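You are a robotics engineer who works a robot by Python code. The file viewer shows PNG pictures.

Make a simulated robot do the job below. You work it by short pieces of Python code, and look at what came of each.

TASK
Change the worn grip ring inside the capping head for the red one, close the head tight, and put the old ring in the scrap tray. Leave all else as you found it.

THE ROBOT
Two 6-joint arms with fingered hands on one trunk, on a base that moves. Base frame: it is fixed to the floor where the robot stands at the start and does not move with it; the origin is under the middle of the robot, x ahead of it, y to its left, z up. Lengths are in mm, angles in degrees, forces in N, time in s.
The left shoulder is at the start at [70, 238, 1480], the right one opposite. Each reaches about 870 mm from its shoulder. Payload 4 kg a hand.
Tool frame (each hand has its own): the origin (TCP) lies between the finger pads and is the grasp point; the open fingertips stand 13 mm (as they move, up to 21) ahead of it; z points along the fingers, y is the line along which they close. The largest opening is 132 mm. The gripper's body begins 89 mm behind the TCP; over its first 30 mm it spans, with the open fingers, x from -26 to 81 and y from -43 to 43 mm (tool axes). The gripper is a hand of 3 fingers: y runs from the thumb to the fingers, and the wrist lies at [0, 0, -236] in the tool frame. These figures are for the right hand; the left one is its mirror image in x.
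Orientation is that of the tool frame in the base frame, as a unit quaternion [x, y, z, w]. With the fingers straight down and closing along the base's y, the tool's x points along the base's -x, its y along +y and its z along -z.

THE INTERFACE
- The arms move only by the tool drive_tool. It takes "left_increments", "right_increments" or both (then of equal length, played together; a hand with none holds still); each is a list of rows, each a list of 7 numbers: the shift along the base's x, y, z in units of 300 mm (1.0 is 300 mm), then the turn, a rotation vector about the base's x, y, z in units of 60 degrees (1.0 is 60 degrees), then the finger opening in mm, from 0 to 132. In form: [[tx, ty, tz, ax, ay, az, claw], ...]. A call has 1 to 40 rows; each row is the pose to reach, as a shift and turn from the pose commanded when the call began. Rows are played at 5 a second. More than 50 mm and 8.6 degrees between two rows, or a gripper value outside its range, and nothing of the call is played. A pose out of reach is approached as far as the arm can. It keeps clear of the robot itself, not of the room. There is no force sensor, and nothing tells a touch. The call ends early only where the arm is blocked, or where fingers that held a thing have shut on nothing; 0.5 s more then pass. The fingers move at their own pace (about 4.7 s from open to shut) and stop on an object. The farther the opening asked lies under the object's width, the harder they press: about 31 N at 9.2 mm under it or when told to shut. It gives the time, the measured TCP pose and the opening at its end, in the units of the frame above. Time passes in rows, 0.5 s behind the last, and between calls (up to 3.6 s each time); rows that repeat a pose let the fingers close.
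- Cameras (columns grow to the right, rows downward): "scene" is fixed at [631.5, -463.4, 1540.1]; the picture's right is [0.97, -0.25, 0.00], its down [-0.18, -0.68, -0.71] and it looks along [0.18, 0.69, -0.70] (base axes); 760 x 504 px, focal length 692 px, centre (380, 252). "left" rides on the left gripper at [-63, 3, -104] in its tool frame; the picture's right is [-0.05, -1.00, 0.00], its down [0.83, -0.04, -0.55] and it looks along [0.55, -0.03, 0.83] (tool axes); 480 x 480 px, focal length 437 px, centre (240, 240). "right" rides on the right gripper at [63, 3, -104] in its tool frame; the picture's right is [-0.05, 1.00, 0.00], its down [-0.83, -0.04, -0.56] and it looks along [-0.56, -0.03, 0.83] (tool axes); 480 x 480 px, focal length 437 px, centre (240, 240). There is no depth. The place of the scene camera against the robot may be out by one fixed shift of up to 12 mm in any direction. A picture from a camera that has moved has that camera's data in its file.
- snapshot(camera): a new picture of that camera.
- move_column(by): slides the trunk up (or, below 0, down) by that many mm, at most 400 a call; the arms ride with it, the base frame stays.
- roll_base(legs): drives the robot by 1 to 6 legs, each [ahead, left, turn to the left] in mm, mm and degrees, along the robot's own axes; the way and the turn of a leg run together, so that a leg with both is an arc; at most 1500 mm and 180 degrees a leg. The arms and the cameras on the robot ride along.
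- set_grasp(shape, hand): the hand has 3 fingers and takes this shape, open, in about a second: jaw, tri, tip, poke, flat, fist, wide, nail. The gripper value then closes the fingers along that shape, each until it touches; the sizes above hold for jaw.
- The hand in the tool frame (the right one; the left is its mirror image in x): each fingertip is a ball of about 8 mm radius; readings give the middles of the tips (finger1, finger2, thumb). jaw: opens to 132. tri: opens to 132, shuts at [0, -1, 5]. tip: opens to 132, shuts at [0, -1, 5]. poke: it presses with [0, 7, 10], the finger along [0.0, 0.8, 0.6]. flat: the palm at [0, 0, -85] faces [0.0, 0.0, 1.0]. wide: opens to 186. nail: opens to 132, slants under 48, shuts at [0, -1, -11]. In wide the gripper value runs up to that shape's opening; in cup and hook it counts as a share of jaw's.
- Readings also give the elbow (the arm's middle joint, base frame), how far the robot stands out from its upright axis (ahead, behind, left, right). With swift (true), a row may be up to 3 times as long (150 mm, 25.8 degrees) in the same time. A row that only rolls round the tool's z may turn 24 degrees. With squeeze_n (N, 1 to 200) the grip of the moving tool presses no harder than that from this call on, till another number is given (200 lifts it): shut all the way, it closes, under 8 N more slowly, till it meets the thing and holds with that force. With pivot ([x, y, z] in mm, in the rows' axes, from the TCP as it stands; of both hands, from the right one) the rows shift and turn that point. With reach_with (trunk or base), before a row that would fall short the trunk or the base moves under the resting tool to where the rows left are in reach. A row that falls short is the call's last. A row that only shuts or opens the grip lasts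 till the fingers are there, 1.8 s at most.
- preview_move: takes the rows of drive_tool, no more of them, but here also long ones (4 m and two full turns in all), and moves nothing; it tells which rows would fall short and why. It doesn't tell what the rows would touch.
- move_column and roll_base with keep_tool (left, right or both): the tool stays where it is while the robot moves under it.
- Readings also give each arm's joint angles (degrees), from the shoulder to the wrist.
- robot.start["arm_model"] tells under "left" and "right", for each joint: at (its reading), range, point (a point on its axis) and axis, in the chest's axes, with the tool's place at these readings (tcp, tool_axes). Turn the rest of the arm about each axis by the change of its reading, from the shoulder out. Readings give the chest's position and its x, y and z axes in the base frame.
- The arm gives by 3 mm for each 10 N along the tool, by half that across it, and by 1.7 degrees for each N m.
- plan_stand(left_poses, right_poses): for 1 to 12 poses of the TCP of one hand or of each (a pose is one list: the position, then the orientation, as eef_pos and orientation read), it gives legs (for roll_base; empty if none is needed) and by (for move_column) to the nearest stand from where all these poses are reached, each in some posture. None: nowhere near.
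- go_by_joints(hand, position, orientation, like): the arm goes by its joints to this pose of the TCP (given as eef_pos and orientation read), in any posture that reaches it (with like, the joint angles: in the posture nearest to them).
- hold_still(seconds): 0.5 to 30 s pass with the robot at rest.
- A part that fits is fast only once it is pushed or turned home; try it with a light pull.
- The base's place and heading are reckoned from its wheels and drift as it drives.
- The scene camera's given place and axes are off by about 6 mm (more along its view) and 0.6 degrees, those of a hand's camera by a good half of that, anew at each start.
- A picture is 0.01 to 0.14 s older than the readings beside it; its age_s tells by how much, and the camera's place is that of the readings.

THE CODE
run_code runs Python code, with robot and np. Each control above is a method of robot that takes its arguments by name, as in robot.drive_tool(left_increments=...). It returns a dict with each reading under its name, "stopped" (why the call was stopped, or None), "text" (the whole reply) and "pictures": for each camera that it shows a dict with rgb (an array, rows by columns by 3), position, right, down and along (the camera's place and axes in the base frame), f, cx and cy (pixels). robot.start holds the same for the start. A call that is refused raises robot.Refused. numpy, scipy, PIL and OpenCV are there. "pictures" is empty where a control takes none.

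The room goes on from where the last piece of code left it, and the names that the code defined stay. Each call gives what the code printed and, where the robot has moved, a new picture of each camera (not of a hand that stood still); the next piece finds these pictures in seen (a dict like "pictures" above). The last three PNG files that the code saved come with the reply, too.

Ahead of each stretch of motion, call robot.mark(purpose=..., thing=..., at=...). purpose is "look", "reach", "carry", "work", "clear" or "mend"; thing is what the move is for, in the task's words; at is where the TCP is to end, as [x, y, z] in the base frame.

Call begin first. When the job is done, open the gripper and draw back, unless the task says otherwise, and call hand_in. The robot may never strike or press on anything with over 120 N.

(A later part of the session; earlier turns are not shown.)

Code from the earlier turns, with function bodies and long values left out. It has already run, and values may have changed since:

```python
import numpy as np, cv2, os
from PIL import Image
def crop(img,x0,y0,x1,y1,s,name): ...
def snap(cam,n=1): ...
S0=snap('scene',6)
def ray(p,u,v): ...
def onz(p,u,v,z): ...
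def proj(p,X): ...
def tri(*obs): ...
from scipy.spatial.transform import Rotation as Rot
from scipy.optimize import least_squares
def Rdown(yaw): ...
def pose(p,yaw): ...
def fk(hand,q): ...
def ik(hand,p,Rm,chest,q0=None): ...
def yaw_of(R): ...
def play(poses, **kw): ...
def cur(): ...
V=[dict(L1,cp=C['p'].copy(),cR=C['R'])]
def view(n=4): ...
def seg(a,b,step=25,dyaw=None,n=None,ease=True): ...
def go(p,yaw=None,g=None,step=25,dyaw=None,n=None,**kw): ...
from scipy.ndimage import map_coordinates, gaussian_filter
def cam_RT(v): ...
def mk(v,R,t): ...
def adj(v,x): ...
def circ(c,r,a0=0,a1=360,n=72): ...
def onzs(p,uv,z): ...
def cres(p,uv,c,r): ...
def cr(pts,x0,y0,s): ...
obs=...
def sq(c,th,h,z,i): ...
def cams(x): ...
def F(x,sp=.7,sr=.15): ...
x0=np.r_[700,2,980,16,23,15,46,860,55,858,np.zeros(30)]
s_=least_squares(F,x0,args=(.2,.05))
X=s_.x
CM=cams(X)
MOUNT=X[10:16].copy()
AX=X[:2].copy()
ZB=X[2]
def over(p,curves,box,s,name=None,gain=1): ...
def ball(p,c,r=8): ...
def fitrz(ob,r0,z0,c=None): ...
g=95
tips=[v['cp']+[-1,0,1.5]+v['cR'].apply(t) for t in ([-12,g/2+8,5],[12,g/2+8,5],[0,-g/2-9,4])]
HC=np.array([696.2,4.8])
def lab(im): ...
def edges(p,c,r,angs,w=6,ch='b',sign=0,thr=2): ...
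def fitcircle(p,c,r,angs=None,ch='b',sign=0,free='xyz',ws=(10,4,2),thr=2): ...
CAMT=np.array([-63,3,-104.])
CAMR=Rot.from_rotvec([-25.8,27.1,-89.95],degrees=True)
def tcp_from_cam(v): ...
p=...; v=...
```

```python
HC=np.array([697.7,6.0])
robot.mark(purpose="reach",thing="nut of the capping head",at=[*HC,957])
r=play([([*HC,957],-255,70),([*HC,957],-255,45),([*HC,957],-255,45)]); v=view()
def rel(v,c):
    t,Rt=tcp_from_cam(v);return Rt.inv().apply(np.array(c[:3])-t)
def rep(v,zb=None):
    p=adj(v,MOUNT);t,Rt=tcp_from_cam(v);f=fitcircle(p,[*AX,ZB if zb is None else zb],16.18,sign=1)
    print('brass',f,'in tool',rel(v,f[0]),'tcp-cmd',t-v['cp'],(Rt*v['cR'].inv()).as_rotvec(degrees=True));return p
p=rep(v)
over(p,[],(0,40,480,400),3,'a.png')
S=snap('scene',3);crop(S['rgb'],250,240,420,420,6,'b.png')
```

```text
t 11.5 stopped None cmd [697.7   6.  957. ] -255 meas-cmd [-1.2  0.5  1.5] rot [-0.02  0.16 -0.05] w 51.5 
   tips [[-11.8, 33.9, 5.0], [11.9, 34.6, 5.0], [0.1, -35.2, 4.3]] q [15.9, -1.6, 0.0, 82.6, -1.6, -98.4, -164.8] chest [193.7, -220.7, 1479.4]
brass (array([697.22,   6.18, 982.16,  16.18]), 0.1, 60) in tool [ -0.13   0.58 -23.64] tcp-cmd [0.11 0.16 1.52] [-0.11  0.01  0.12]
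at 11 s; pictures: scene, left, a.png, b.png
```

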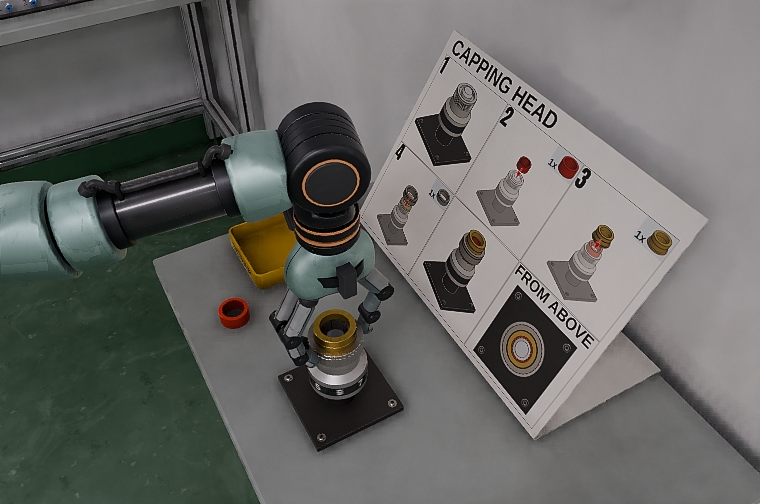

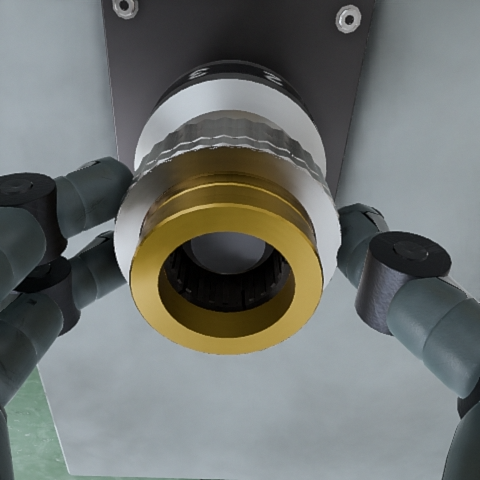

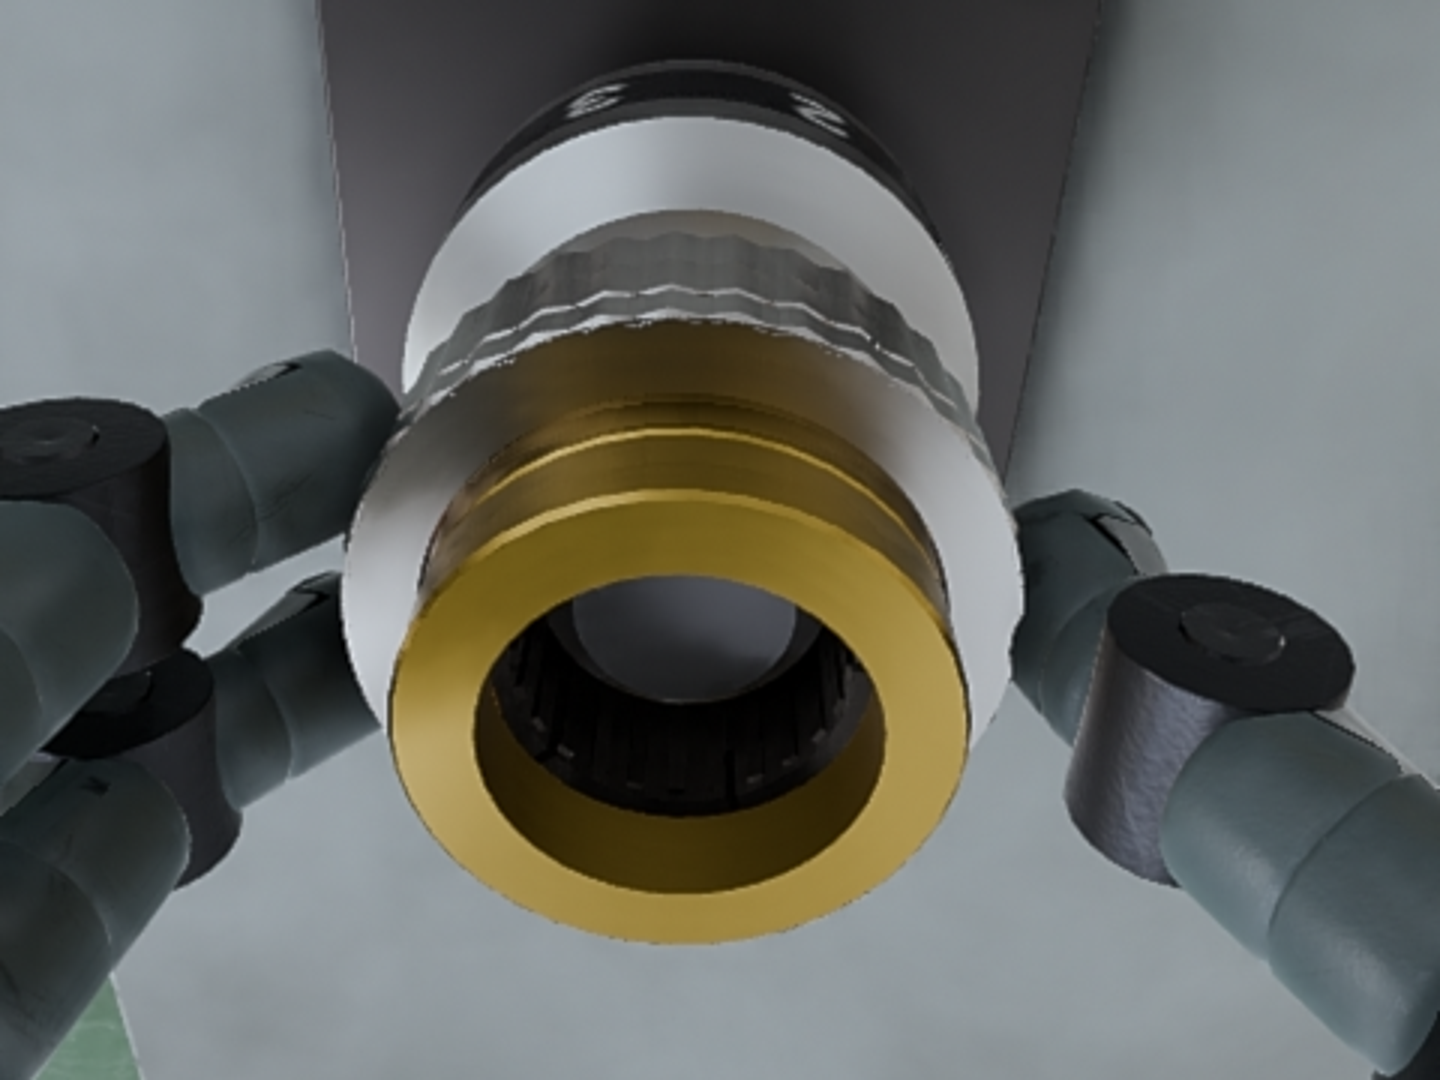

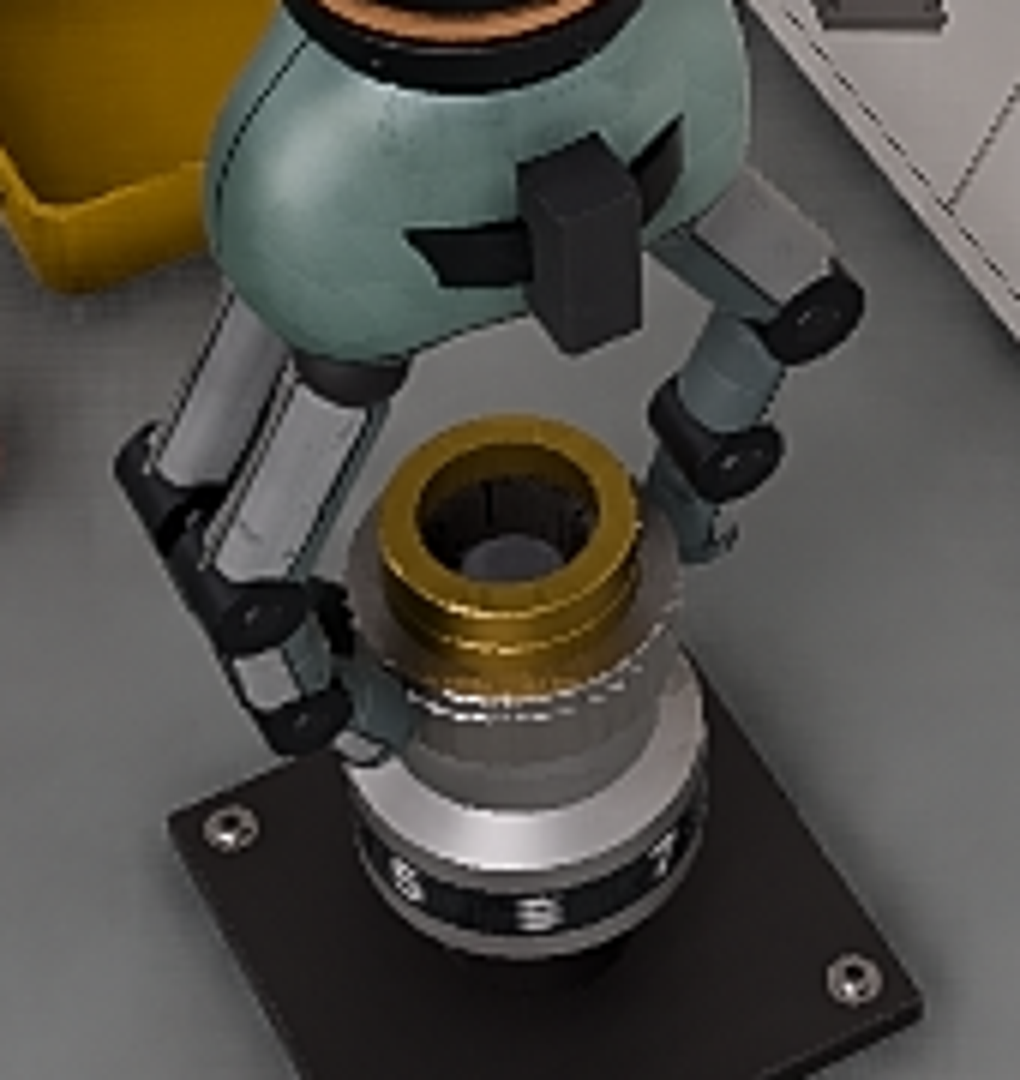

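```python
VG0=V[-1]
robot.mark(purpose="work",thing="nut of the capping head",at=[*HC,957])
r=play([([*HC,957],y,38) for y in (-253,-248,-240,-229,-215,-199,-182,-165,-150)]); v=view()
p=rep(v)
Image.fromarray(np.vstack([over(w,[],(80,40,380,220),4) for w in (VG0,v)])).save('a.png')
```

```text
t 13.9 stopped None cmd [697.7   6.  957. ] -150 meas-cmd [-2.9  0.2  0.4] rot [-0.14  0.08 -0.2 ] w 51.8 
   tips [[-11.8, 33.9, 5.0], [11.9, 34.6, 5.0], [-0.1, -33.5, 3.6]] q [15.9, -1.5, 0.0, 82.5, -1.3, -98.4, -59.9] chest [192.9, -220.2, 1479.7]
brass (array([695.28,   4.18, 981.27,  16.18]), 0.1, 60) in tool [ -0.38   0.78 -23.64] tcp-cmd [-2.45 -0.99  0.64] [-0.07 -0.09 -0.05]
at 14 s; pictures: scene, left, a.png
```

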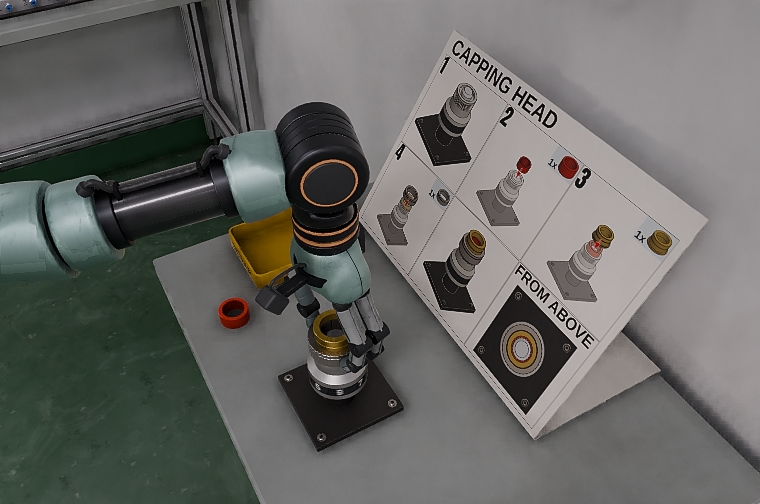

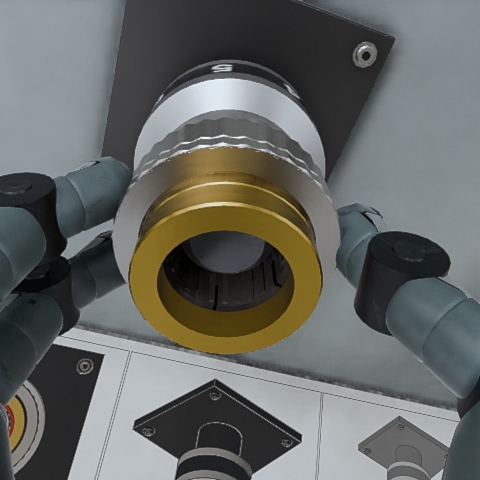

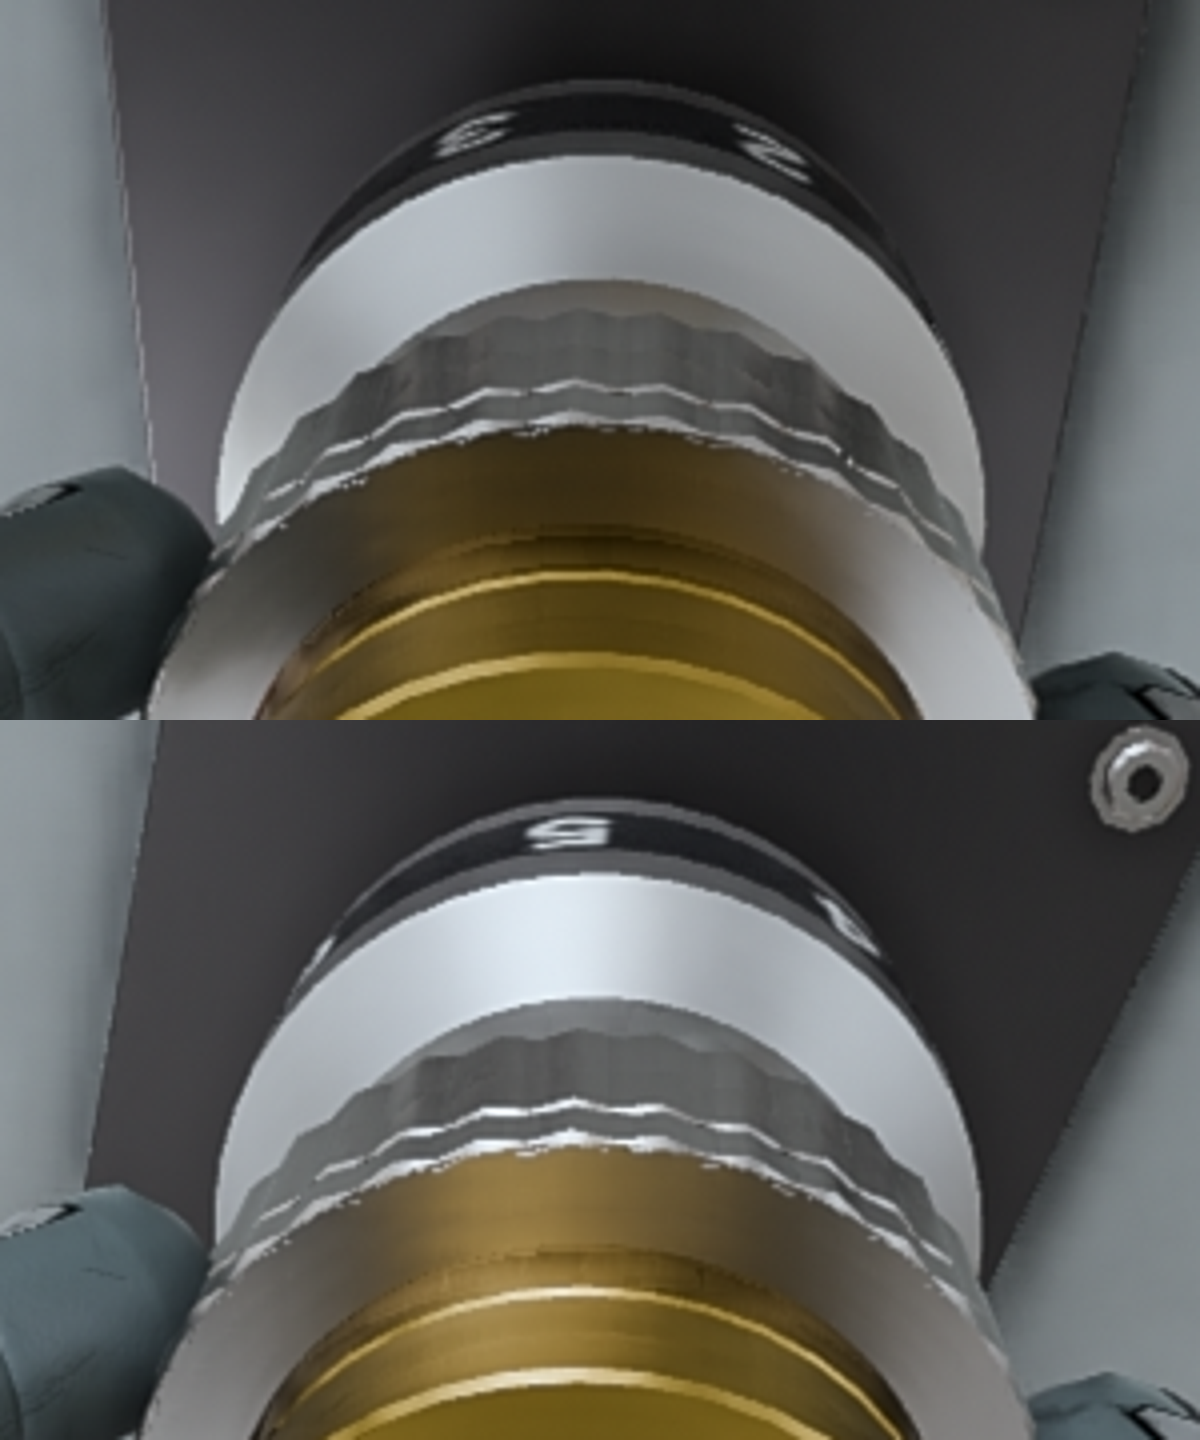

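```python
VG1=V[-1]
robot.mark(purpose="work",thing="nut of the capping head",at=[*HC,960])
try:
    r=go([*HC,960],77,38,dyaw=20)
except robot.Refused as e:
    print(e); r=play([([*HC,959.5],-142,38)]+seg(([*HC,959.5],-142,38),([*HC,959.5],77,38),dyaw=20))
v=view();p=rep(v)
Image.fromarray(np.vstack([over(w,[],(80,40,380,220),4) for w in (VG0,v)])).save('a.png')
```

```text
t 17.0 stopped None cmd [697.7   6.  960. ] 76.99999999999994 meas-cmd [-1.5 -0.1  0.1] rot [ 0.32 -0.04 -0.07] w 51.7 
   tips [[-11.8, 33.9, 5.0], [12.2, 32.3, 4.9], [-0.1, -33.5, 3.6]] q [15.9, -1.8, 0.0, 82.8, -2.1, -98.5, 167.1] chest [193.2, -219.9, 1479.7]
brass (array([696.85,   4.27, 981.96,  16.18]), 0.19, 39) in tool [  0.43   0.42 -21.17] tcp-cmd [-0.3  -1.34  0.79] [ 0.17 -0.13 -0.08]
at 17 s; pictures: scene, left, a.png
```

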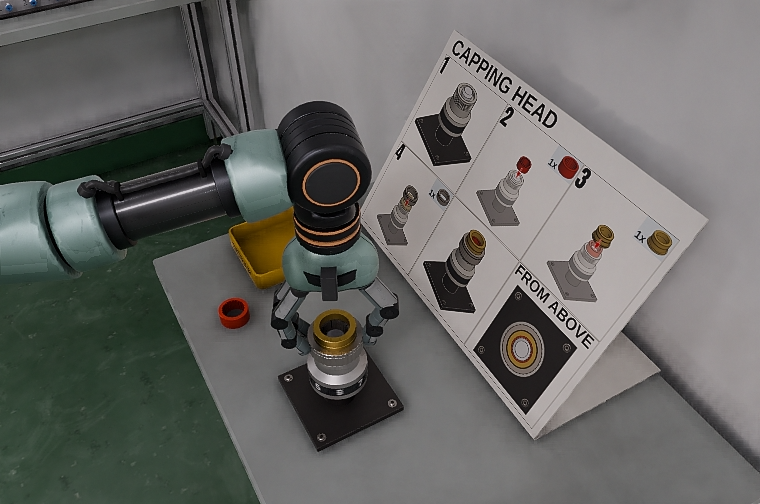

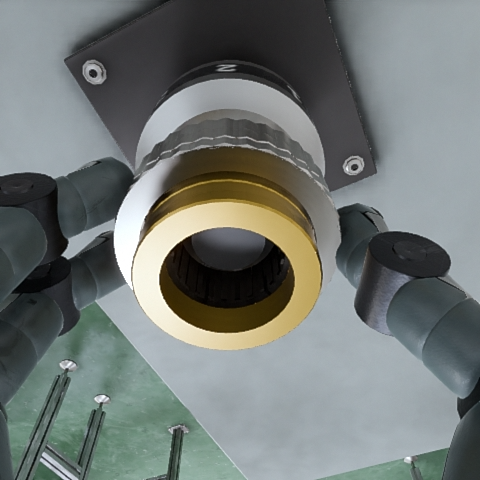

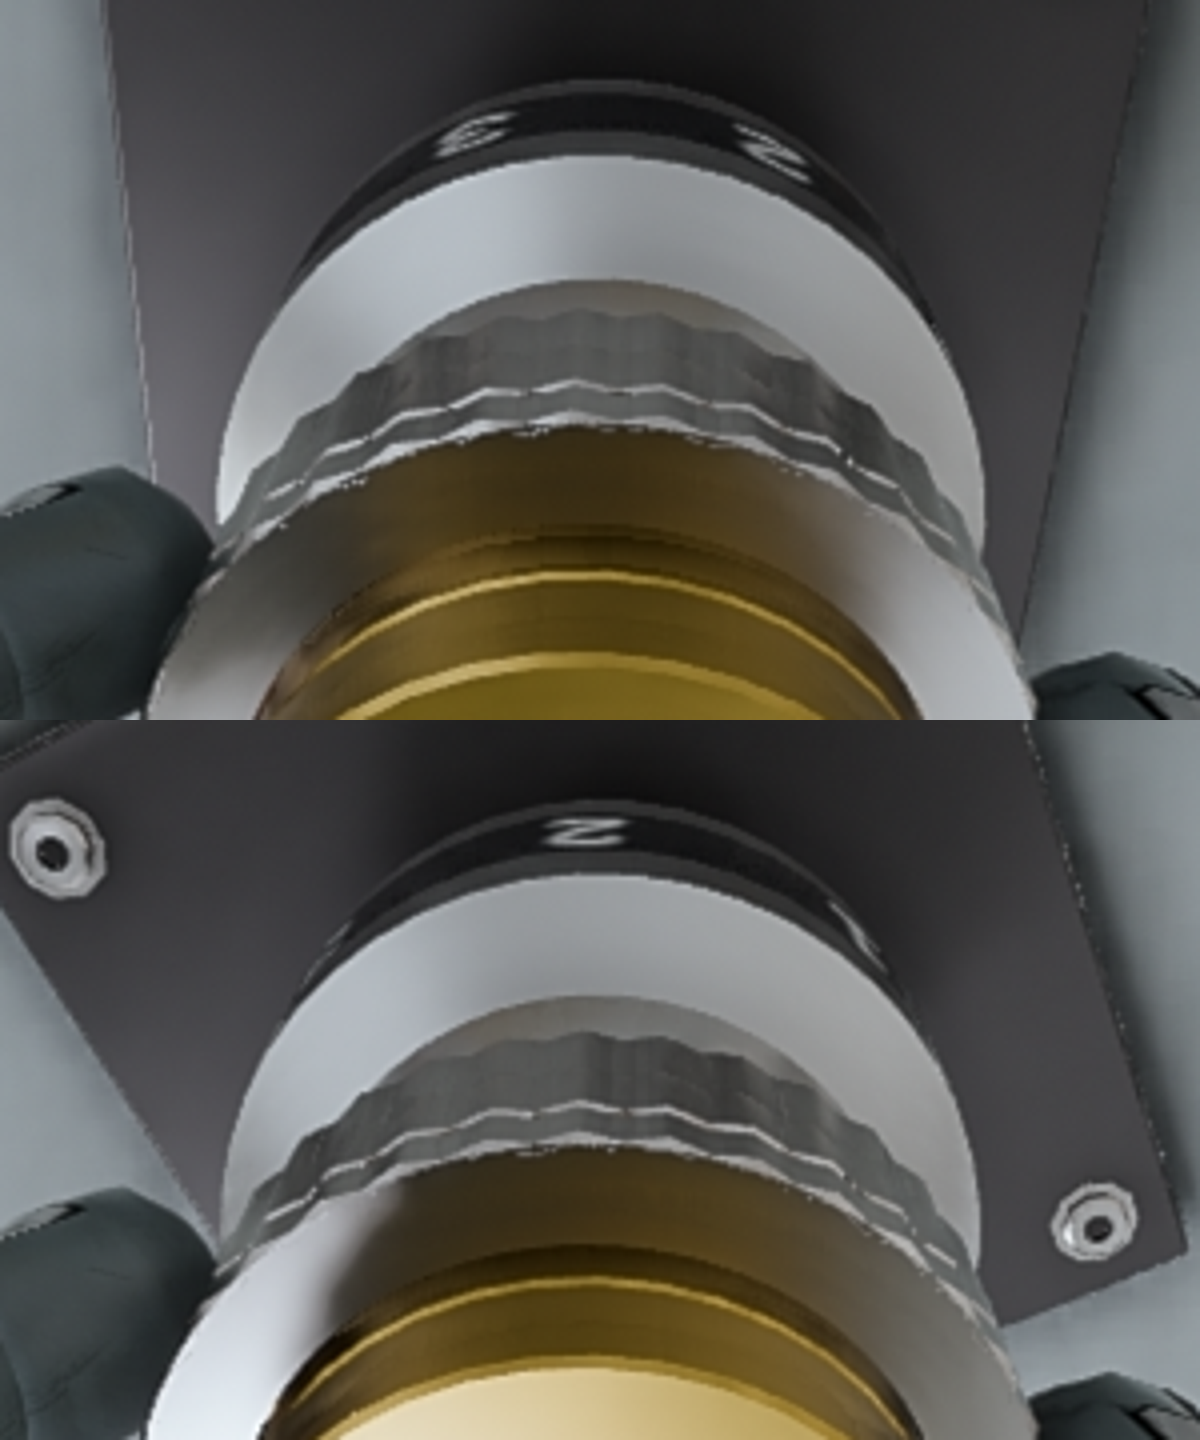

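```python
VG2=V[-1]
robot.mark(purpose="work",thing="nut of the capping head",at=[*HC,963.5])
r=go([*HC,963.5],77,38,n=1)
v=view();p=rep(v)
for w in (VG0,VG1,VG2,v):
    f=fitcircle(adj(w,MOUNT),[*AX,ZB],16.18,sign=1,ch='l');print(f,rel(w,f[0]))
Image.fromarray(np.vstack([over(w,[],(80,40,380,220),4) for w in (VG2,v)])).save('a.png')
```

```text
t 17.4 stopped None cmd [697.7   6.  963.5] 77.0 meas-cmd [-1.4 -0.1 -3. ] rot [ 0.34  0.12 -0.24] w 51.7 
   tips [[-11.8, 33.9, 5.0], [11.9, 34.1, 4.3], [-0.1, -33.5, 3.6]] q [15.9, -1.8, 0.0, 83.1, -2.1, -98.9, 166.9] chest [194.7, -220.6, 1479.2]
brass (array([696.86,   4.92, 981.77,  16.18]), 0.17, 39) in tool [  0.49   0.6  -20.82] tcp-cmd [-0.19 -0.72 -2.54] [ 0.06  0.12 -0.12]
(array([697.18,   6.28, 982.33,  16.18]), 0.1, 60) [ -0.24   0.59 -23.82]
(array([695.26,   4.16, 981.32,  16.18]), 0.1, 60) [ -0.41   0.79 -23.68]
(array([696.87,   4.82, 982.64,  16.18]), 0.11, 60) [ -0.11   0.52 -21.85]
(array([696.89,   5.42, 982.42,  16.18]), 0.11, 60) [ -0.02   0.68 -21.47]
at 17 s; pictures: scene, a.png
```

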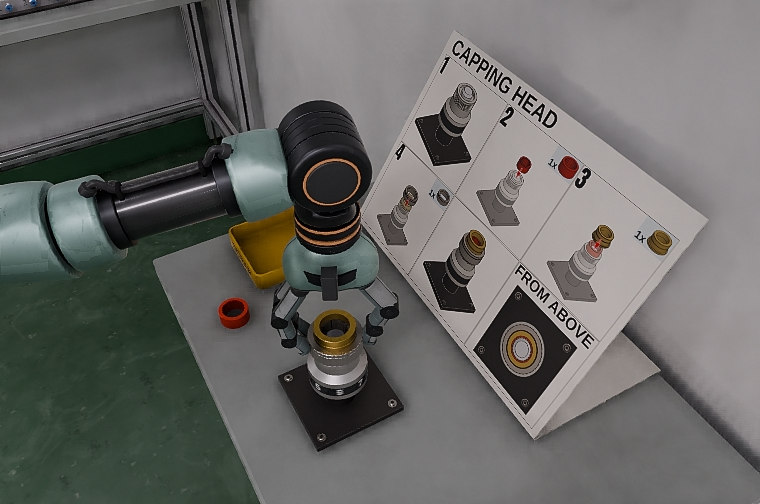

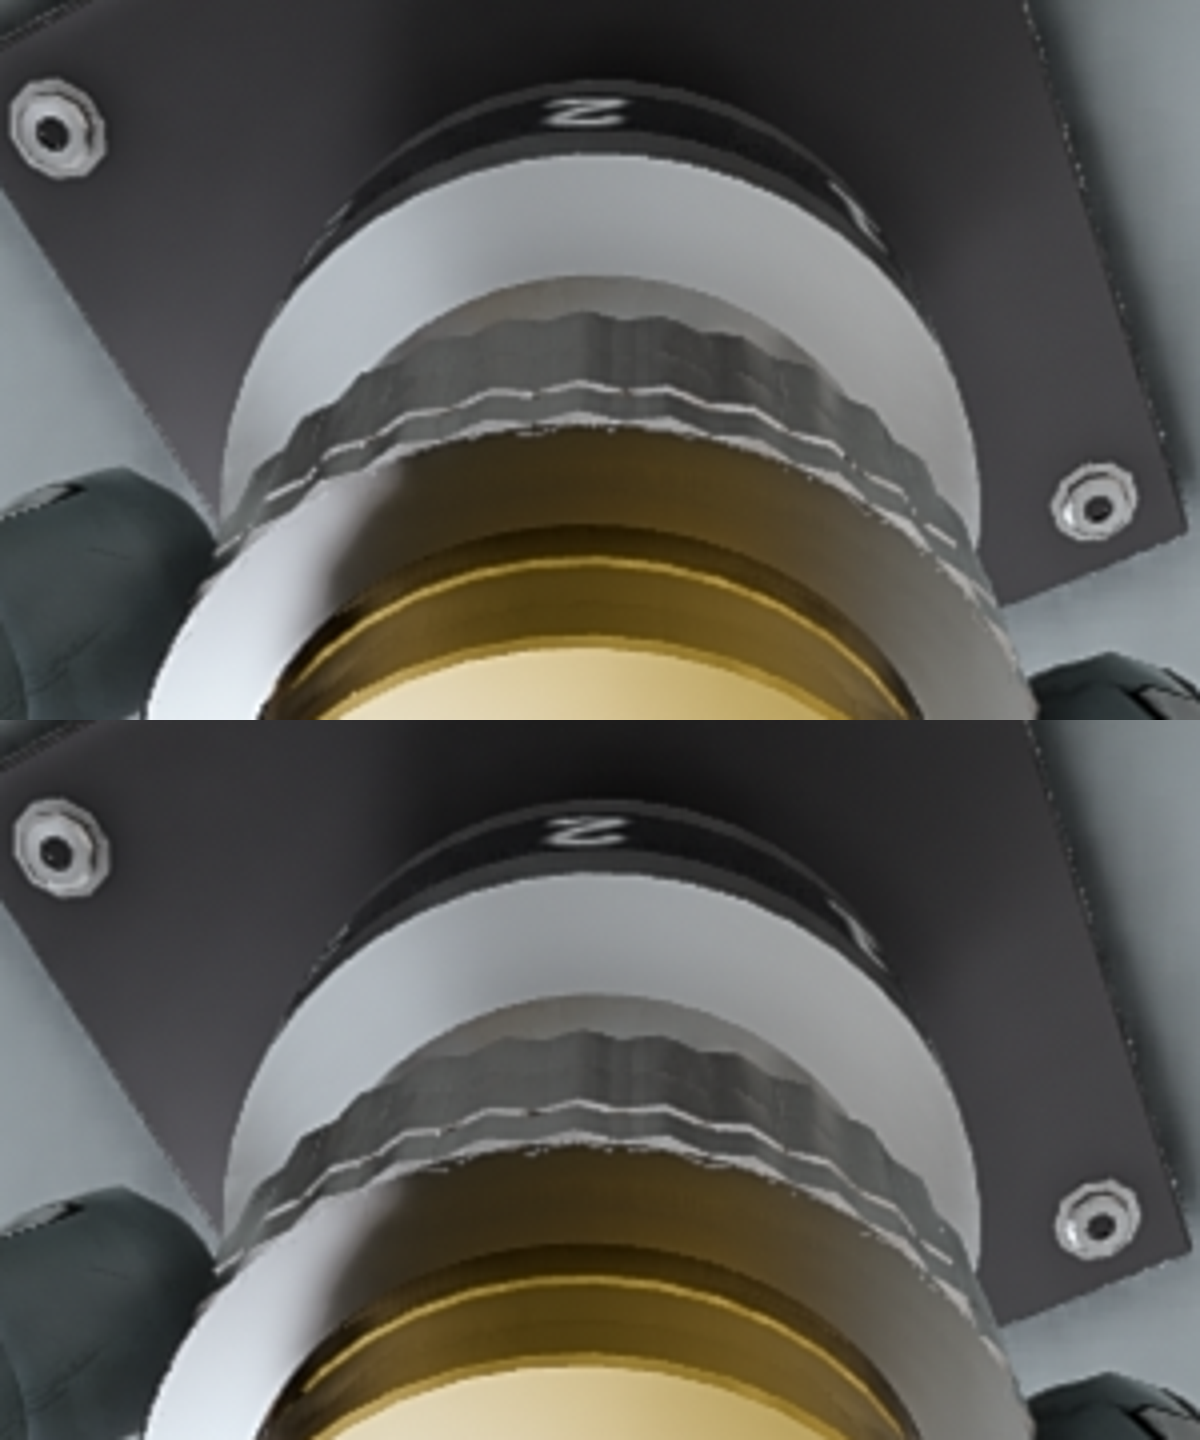

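```python
def rep(v,zb=None):
    p=adj(v,MOUNT);t,Rt=tcp_from_cam(v);f=fitcircle(p,[*AX,ZB if zb is None else zb],16.18,sign=1,ch='l')
    print('brass',f,'in tool',rel(v,f[0]),'tcp-cmd',t-v['cp'],(Rt*v['cR'].inv()).as_rotvec(degrees=True));return p
robot.mark(purpose="work",thing="nut of the capping head",at=[*HC,964])
P=[*HC,959]
r=play([(P,77,38),(P,77,70)]+seg((P,77,70),(P,-255,70),dyaw=23.5)); v=view();rep(v)
r=play([(P,-255,38),(P,-255,38)]+seg((P,-255,38),([*HC,964.5],77,38),dyaw=20)); v=view();p=rep(v)
Image.fromarray(np.vstack([over(w,[],(80,40,380,220),4) for w in (VG2,v)])).save('a.png')
```

```text
t 22.1 stopped None cmd [697.7   6.  959. ] -255.00000000000006 meas-cmd [-2.1  0.9  1. ] rot [ 0.02 -0.16 -0.3 ] w 68.4 
   tips [[-11.9, 42.5, 5.2], [11.8, 42.1, 4.8], [0.1, -43.8, 4.4]] q [15.9, -1.6, 0.0, 82.8, -1.7, -98.4, -165.1] chest [193.5, -220.2, 1479.2]
brass (array([697.05,   4.49, 982.35,  16.18]), 0.1, 60) in tool [  0.13   0.76 -22.76] tcp-cmd [ 0.12 -1.2   0.59] [-0.03 -0.17 -0.18]
t 27.2 stopped None cmd [697.7   6.  964.5] 76.99999999999994 meas-cmd [ 0.1  0.6 -3.1] rot [-0.07  0.09 -0.07] w 50.2 
   tips [[-11.8, 33.1, 5.2], [12.5, 33.6, 3.7], [0.6, -34.5, 4.5]] q [16.0, -1.6, 0.0, 83.2, -1.4, -99.0, 167.1] chest [195.1, -219.1, 1477.8]
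brass (array([696.9 ,   4.41, 981.71,  16.18]), 0.1, 60) in tool [  0.72   0.92 -20.16] tcp-cmd [ 0.23 -1.19 -2.96] [-0.3   0.1  -0.04]
at 27 s; pictures: scene, a.png
```

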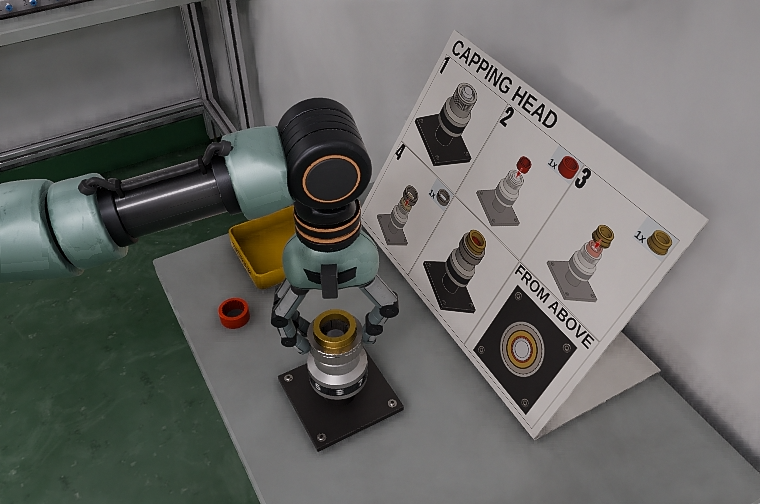

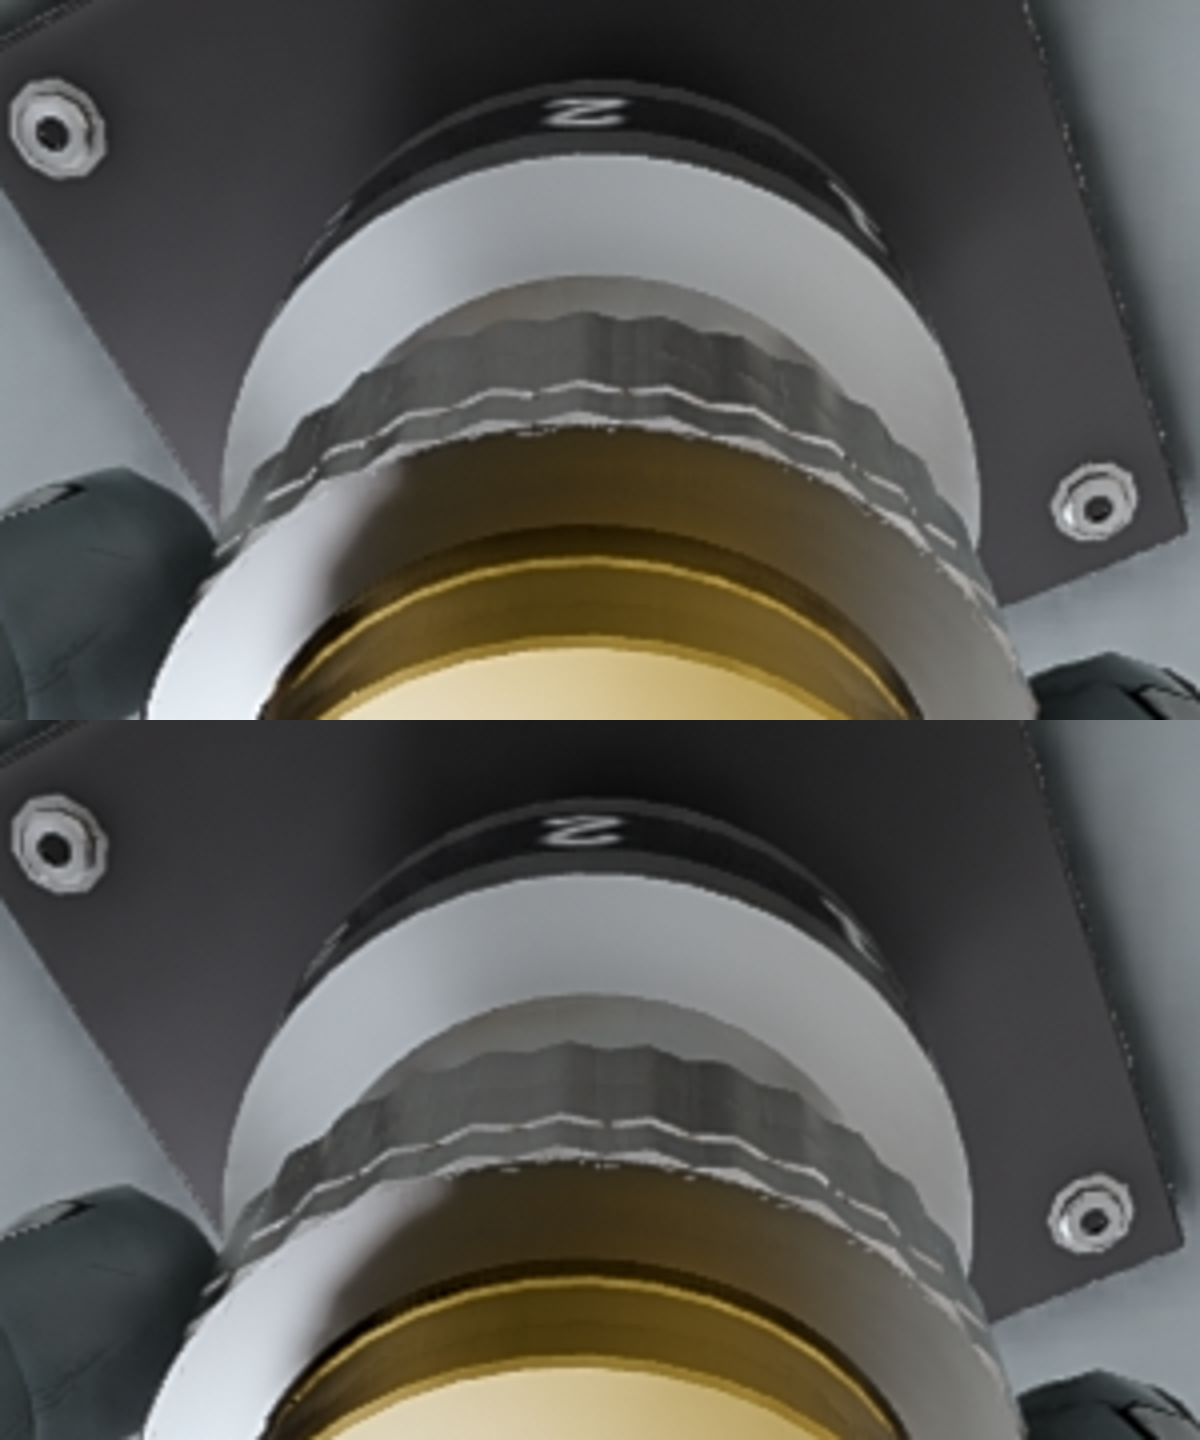

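```python
VG3=V[-1]
robot.mark(purpose="work",thing="nut of the capping head",at=[*HC,967])
P=[*HC,961.5]
r=play([(P,77,38),(P,77,70)]+seg((P,77,70),(P,-255,70),dyaw=23.5)); v=view();rep(v)
r=play([(P,-255,38),(P,-255,38)]+seg((P,-255,38),([*HC,967],15,38),dyaw=20)); v=view();p=rep(v)
Image.fromarray(np.vstack([over(w,[],(80,40,380,220),4) for w in (VG3,v)])).save('a.png')
```

```text
t 31.8 stopped None cmd [697.7   6.  961.5] -255.00000000000006 meas-cmd [-1.9  1.2  0.2] rot [ 0.39  0.13 -0.3 ] w 69.6 
   tips [[-12.4, 42.9, 5.1], [12.2, 42.8, 5.2], [0.9, -44.0, 3.5]] q [16.1, -1.8, 0.0, 82.8, -2.1, -99.0, -165.2] chest [194.0, -219.5, 1479.5]
brass (array([695.58,   5.67, 981.99,  16.18]), 0.1, 60) in tool [  0.16   0.69 -20.3 ] tcp-cmd [-1.57  0.12  0.19] [ 0.31  0.24 -0.23]
t 36.2 stopped None cmd [697.7   6.  967. ] 15.000000000000057 meas-cmd [-1.2 -1.2 -3.2] rot [-0.13  0.1  -0.18] w 51.0 
   tips [[-11.7, 33.5, 5.6], [11.1, 33.1, 5.2], [-0.2, -33.9, 4.7]] q [15.9, -1.7, 0.0, 83.5, -1.5, -99.3, 105.1] chest [194.5, -221.4, 1478.7]
brass (array([696.64,   4.14, 981.79,  16.18]), 0.1, 57) in tool [ -0.09   0.79 -18.95] tcp-cmd [-1.02 -2.74 -4.16] [-0.31  0.22 -0.12]
at 36 s; pictures: scene, left, a.png
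```

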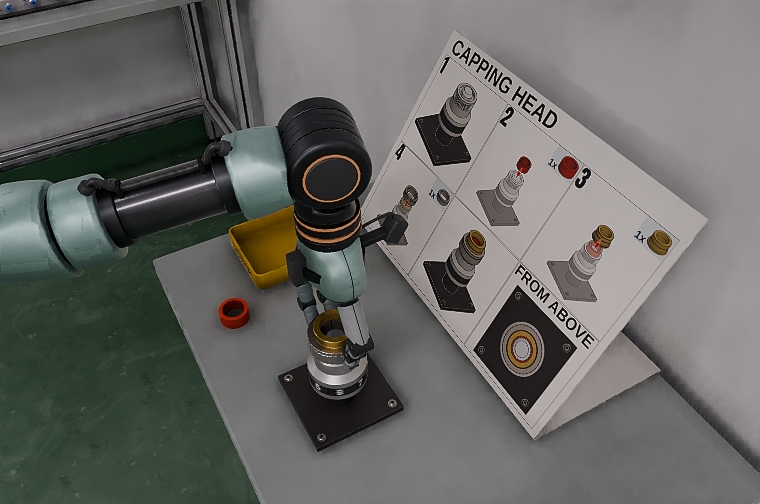

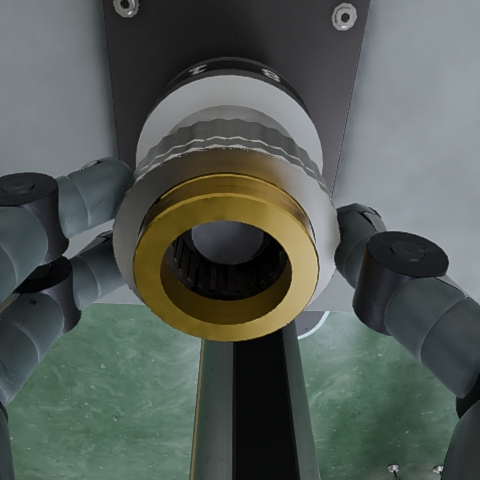

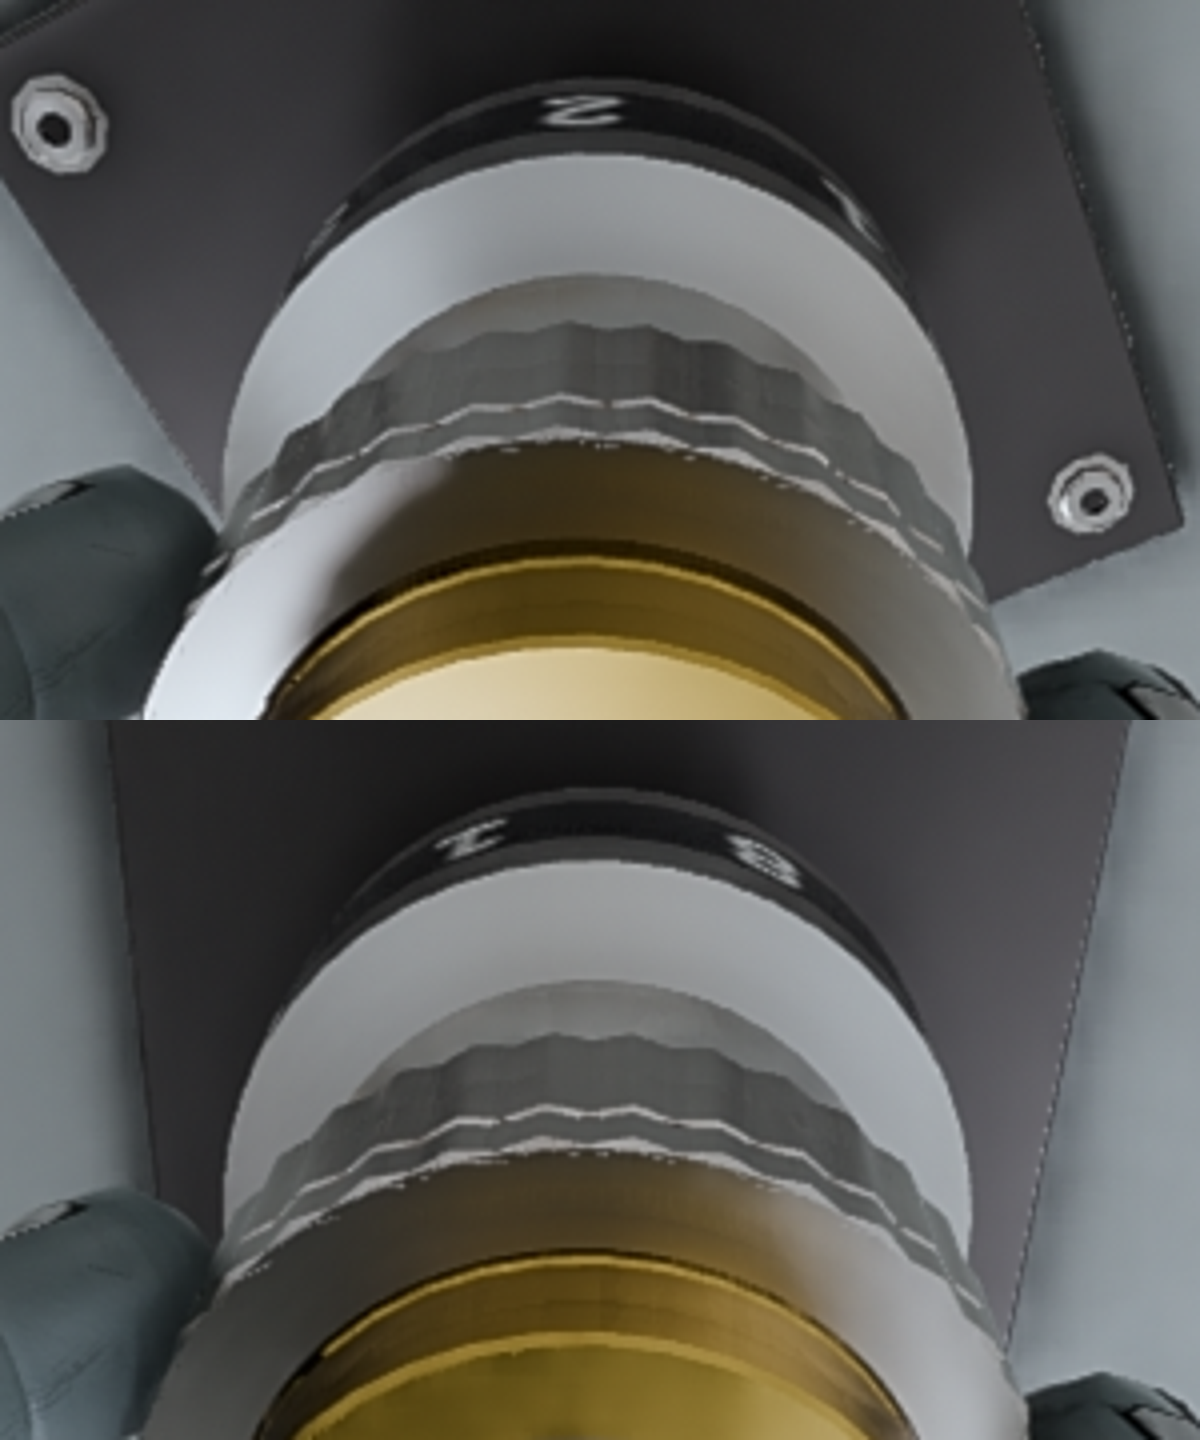

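```python
VG4=V[-1]
r=go([*HC,967.3],77,38,dyaw=20); v=view();p=rep(v)
S=snap('scene',4);Image.fromarray(np.hstack([over(w,[],(295,300,380,405),8) for w in (S0,S)])).save('b.png')
```

```text
t 37.5 stopped None cmd [697.7   6.  967.3] 77.0 meas-cmd [-1.2  0.5 -2.8] rot [-0.02 -0.16  0.09] w 51.0 
   tips [[-11.7, 33.5, 5.6], [11.3, 34.1, 4.3], [-0.2, -33.9, 4.7]] q [15.7, -1.7, 0.0, 83.9, -1.6, -99.3, 167.3] chest [196.4, -219.8, 1478.4]
brass (array([697.04,   5.9 , 981.09,  16.18]), 0.1, 60) in tool [  0.19   0.77 -18.19] tcp-cmd [ 0.15 -0.15 -4.4 ] [-0.19 -0.06  0.18]
at 37 s; pictures: scene, left, b.png
```

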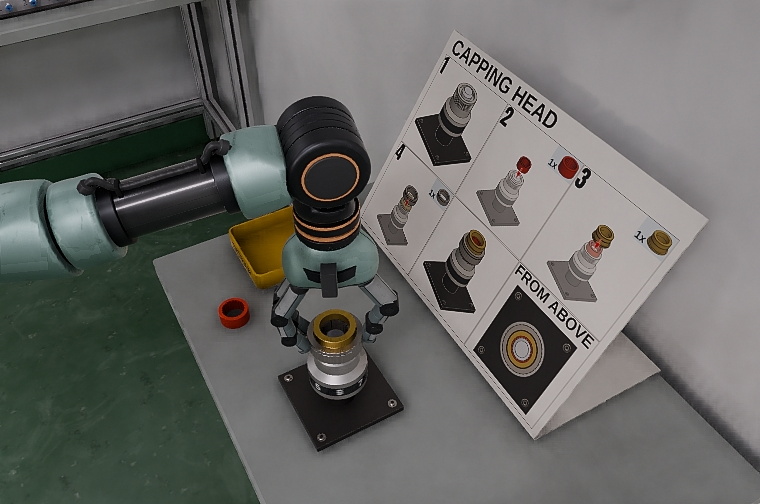

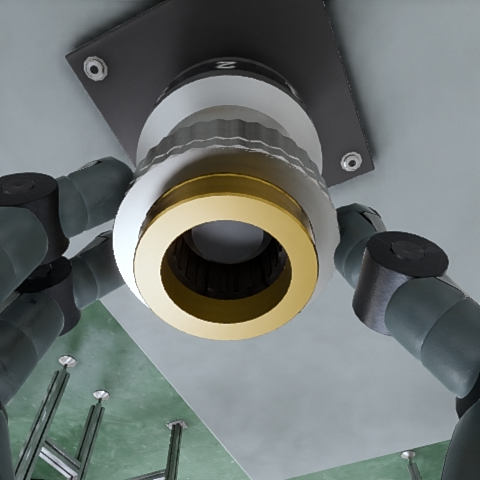

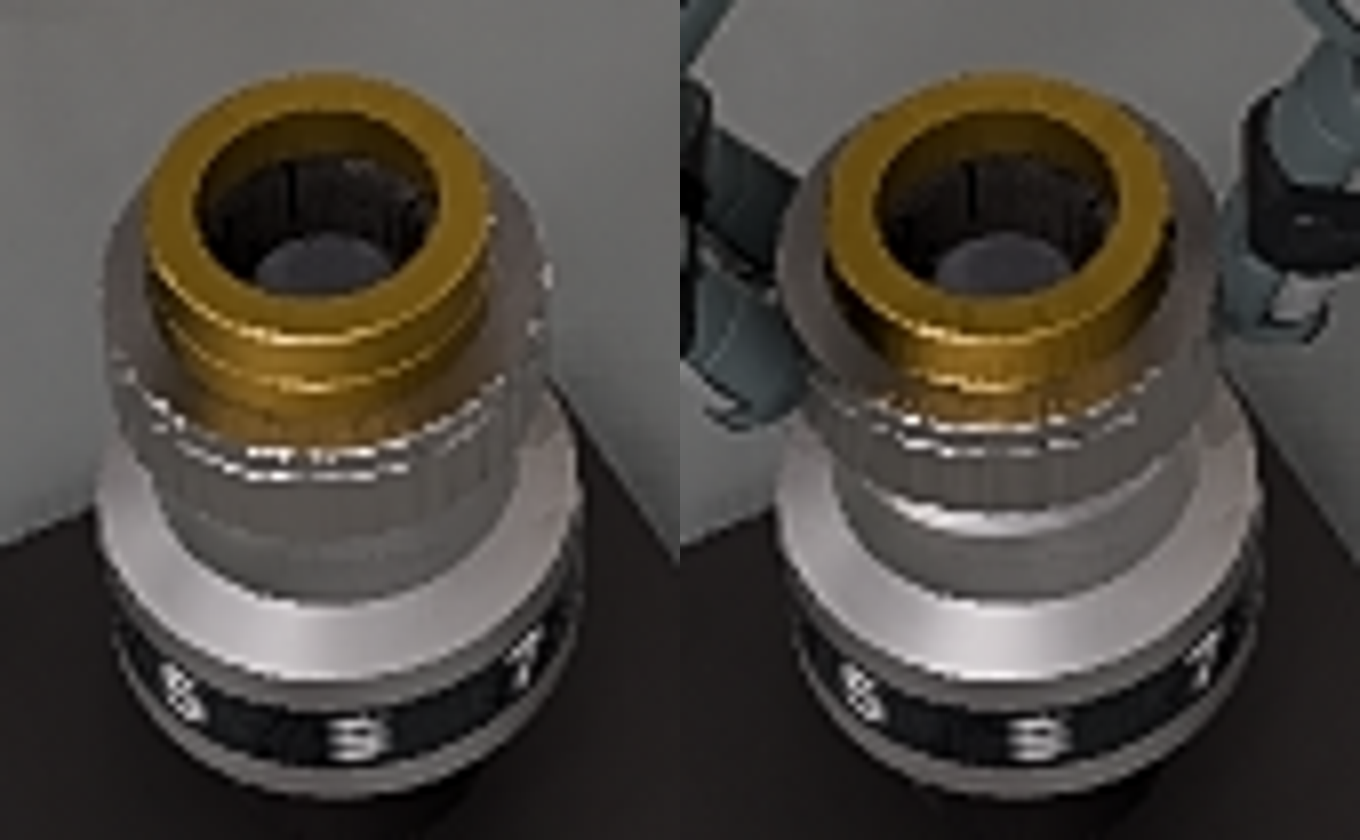

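```python
def lag(v):
    f=fitcircle(adj(v,MOUNT),[*AX,ZB],16.18,sign=1,ch='l');q=rel(v,f[0]);l=981.8+q[2]-v['cp'][2];print('in tool',q,f[1:],'lag',round(l,2));return l
robot.mark(purpose="work",thing="nut of the capping head",at=[*HC,969])
P=[*HC,963]
r=play([(P,77,38),(P,77,70)]+seg((P,77,70),(P,-255,70),dyaw=23.5)); v=view();lag(v)
r=play([(P,-255,38),(P,-255,38)]+seg((P,-255,38),([*HC,967.3],-115,38),dyaw=20)); v=view();l=lag(v)
if l<-1.5 and r['stopped'] is None:
    r=go([*HC,968.5],77,38,dyaw=20); v=view();l=lag(v)
S=snap('scene',4);Image.fromarray(np.hstack([over(w,[],(295,300,380,405),8) for w in (S0,S)])).save('b.png')
over(v,[],(0,40,480,400),2,'a.png');
```

```text
t 42.2 stopped None cmd [697.7   6.  963. ] -255.00000000000006 meas-cmd [-2.5  0.1  0.3] rot [ 0.14  0.18 -0.14] w 69.2 
   tips [[-11.9, 41.6, 6.0], [11.3, 42.8, 4.8], [-0.7, -44.1, 3.8]] q [16.1, -1.7, 0.0, 83.2, -1.8, -99.3, -164.9] chest [193.8, -220.1, 1479.1]
in tool [  0.13  -0.06 -18.63] (0.1, 60) lag 0.17
t 45.3 stopped None cmd [697.7   6.  967.3] -115.00000000000003 meas-cmd [-2.9  1.3  0.7] rot [-0.03  0.25 -0.07] w 51.6 
   tips [[-12.9, 33.3, 4.9], [11.8, 34.0, 4.9], [0.2, -33.6, 2.7]] q [16.1, -1.5, 0.0, 84.1, -1.4, -100.2, -24.8] chest [194.0, -220.4, 1479.1]
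in tool [ -0.66   1.5  -13.92] (0.09, 60) lag 0.58
at 45 s; pictures: scene, left, b.png, a.png
```

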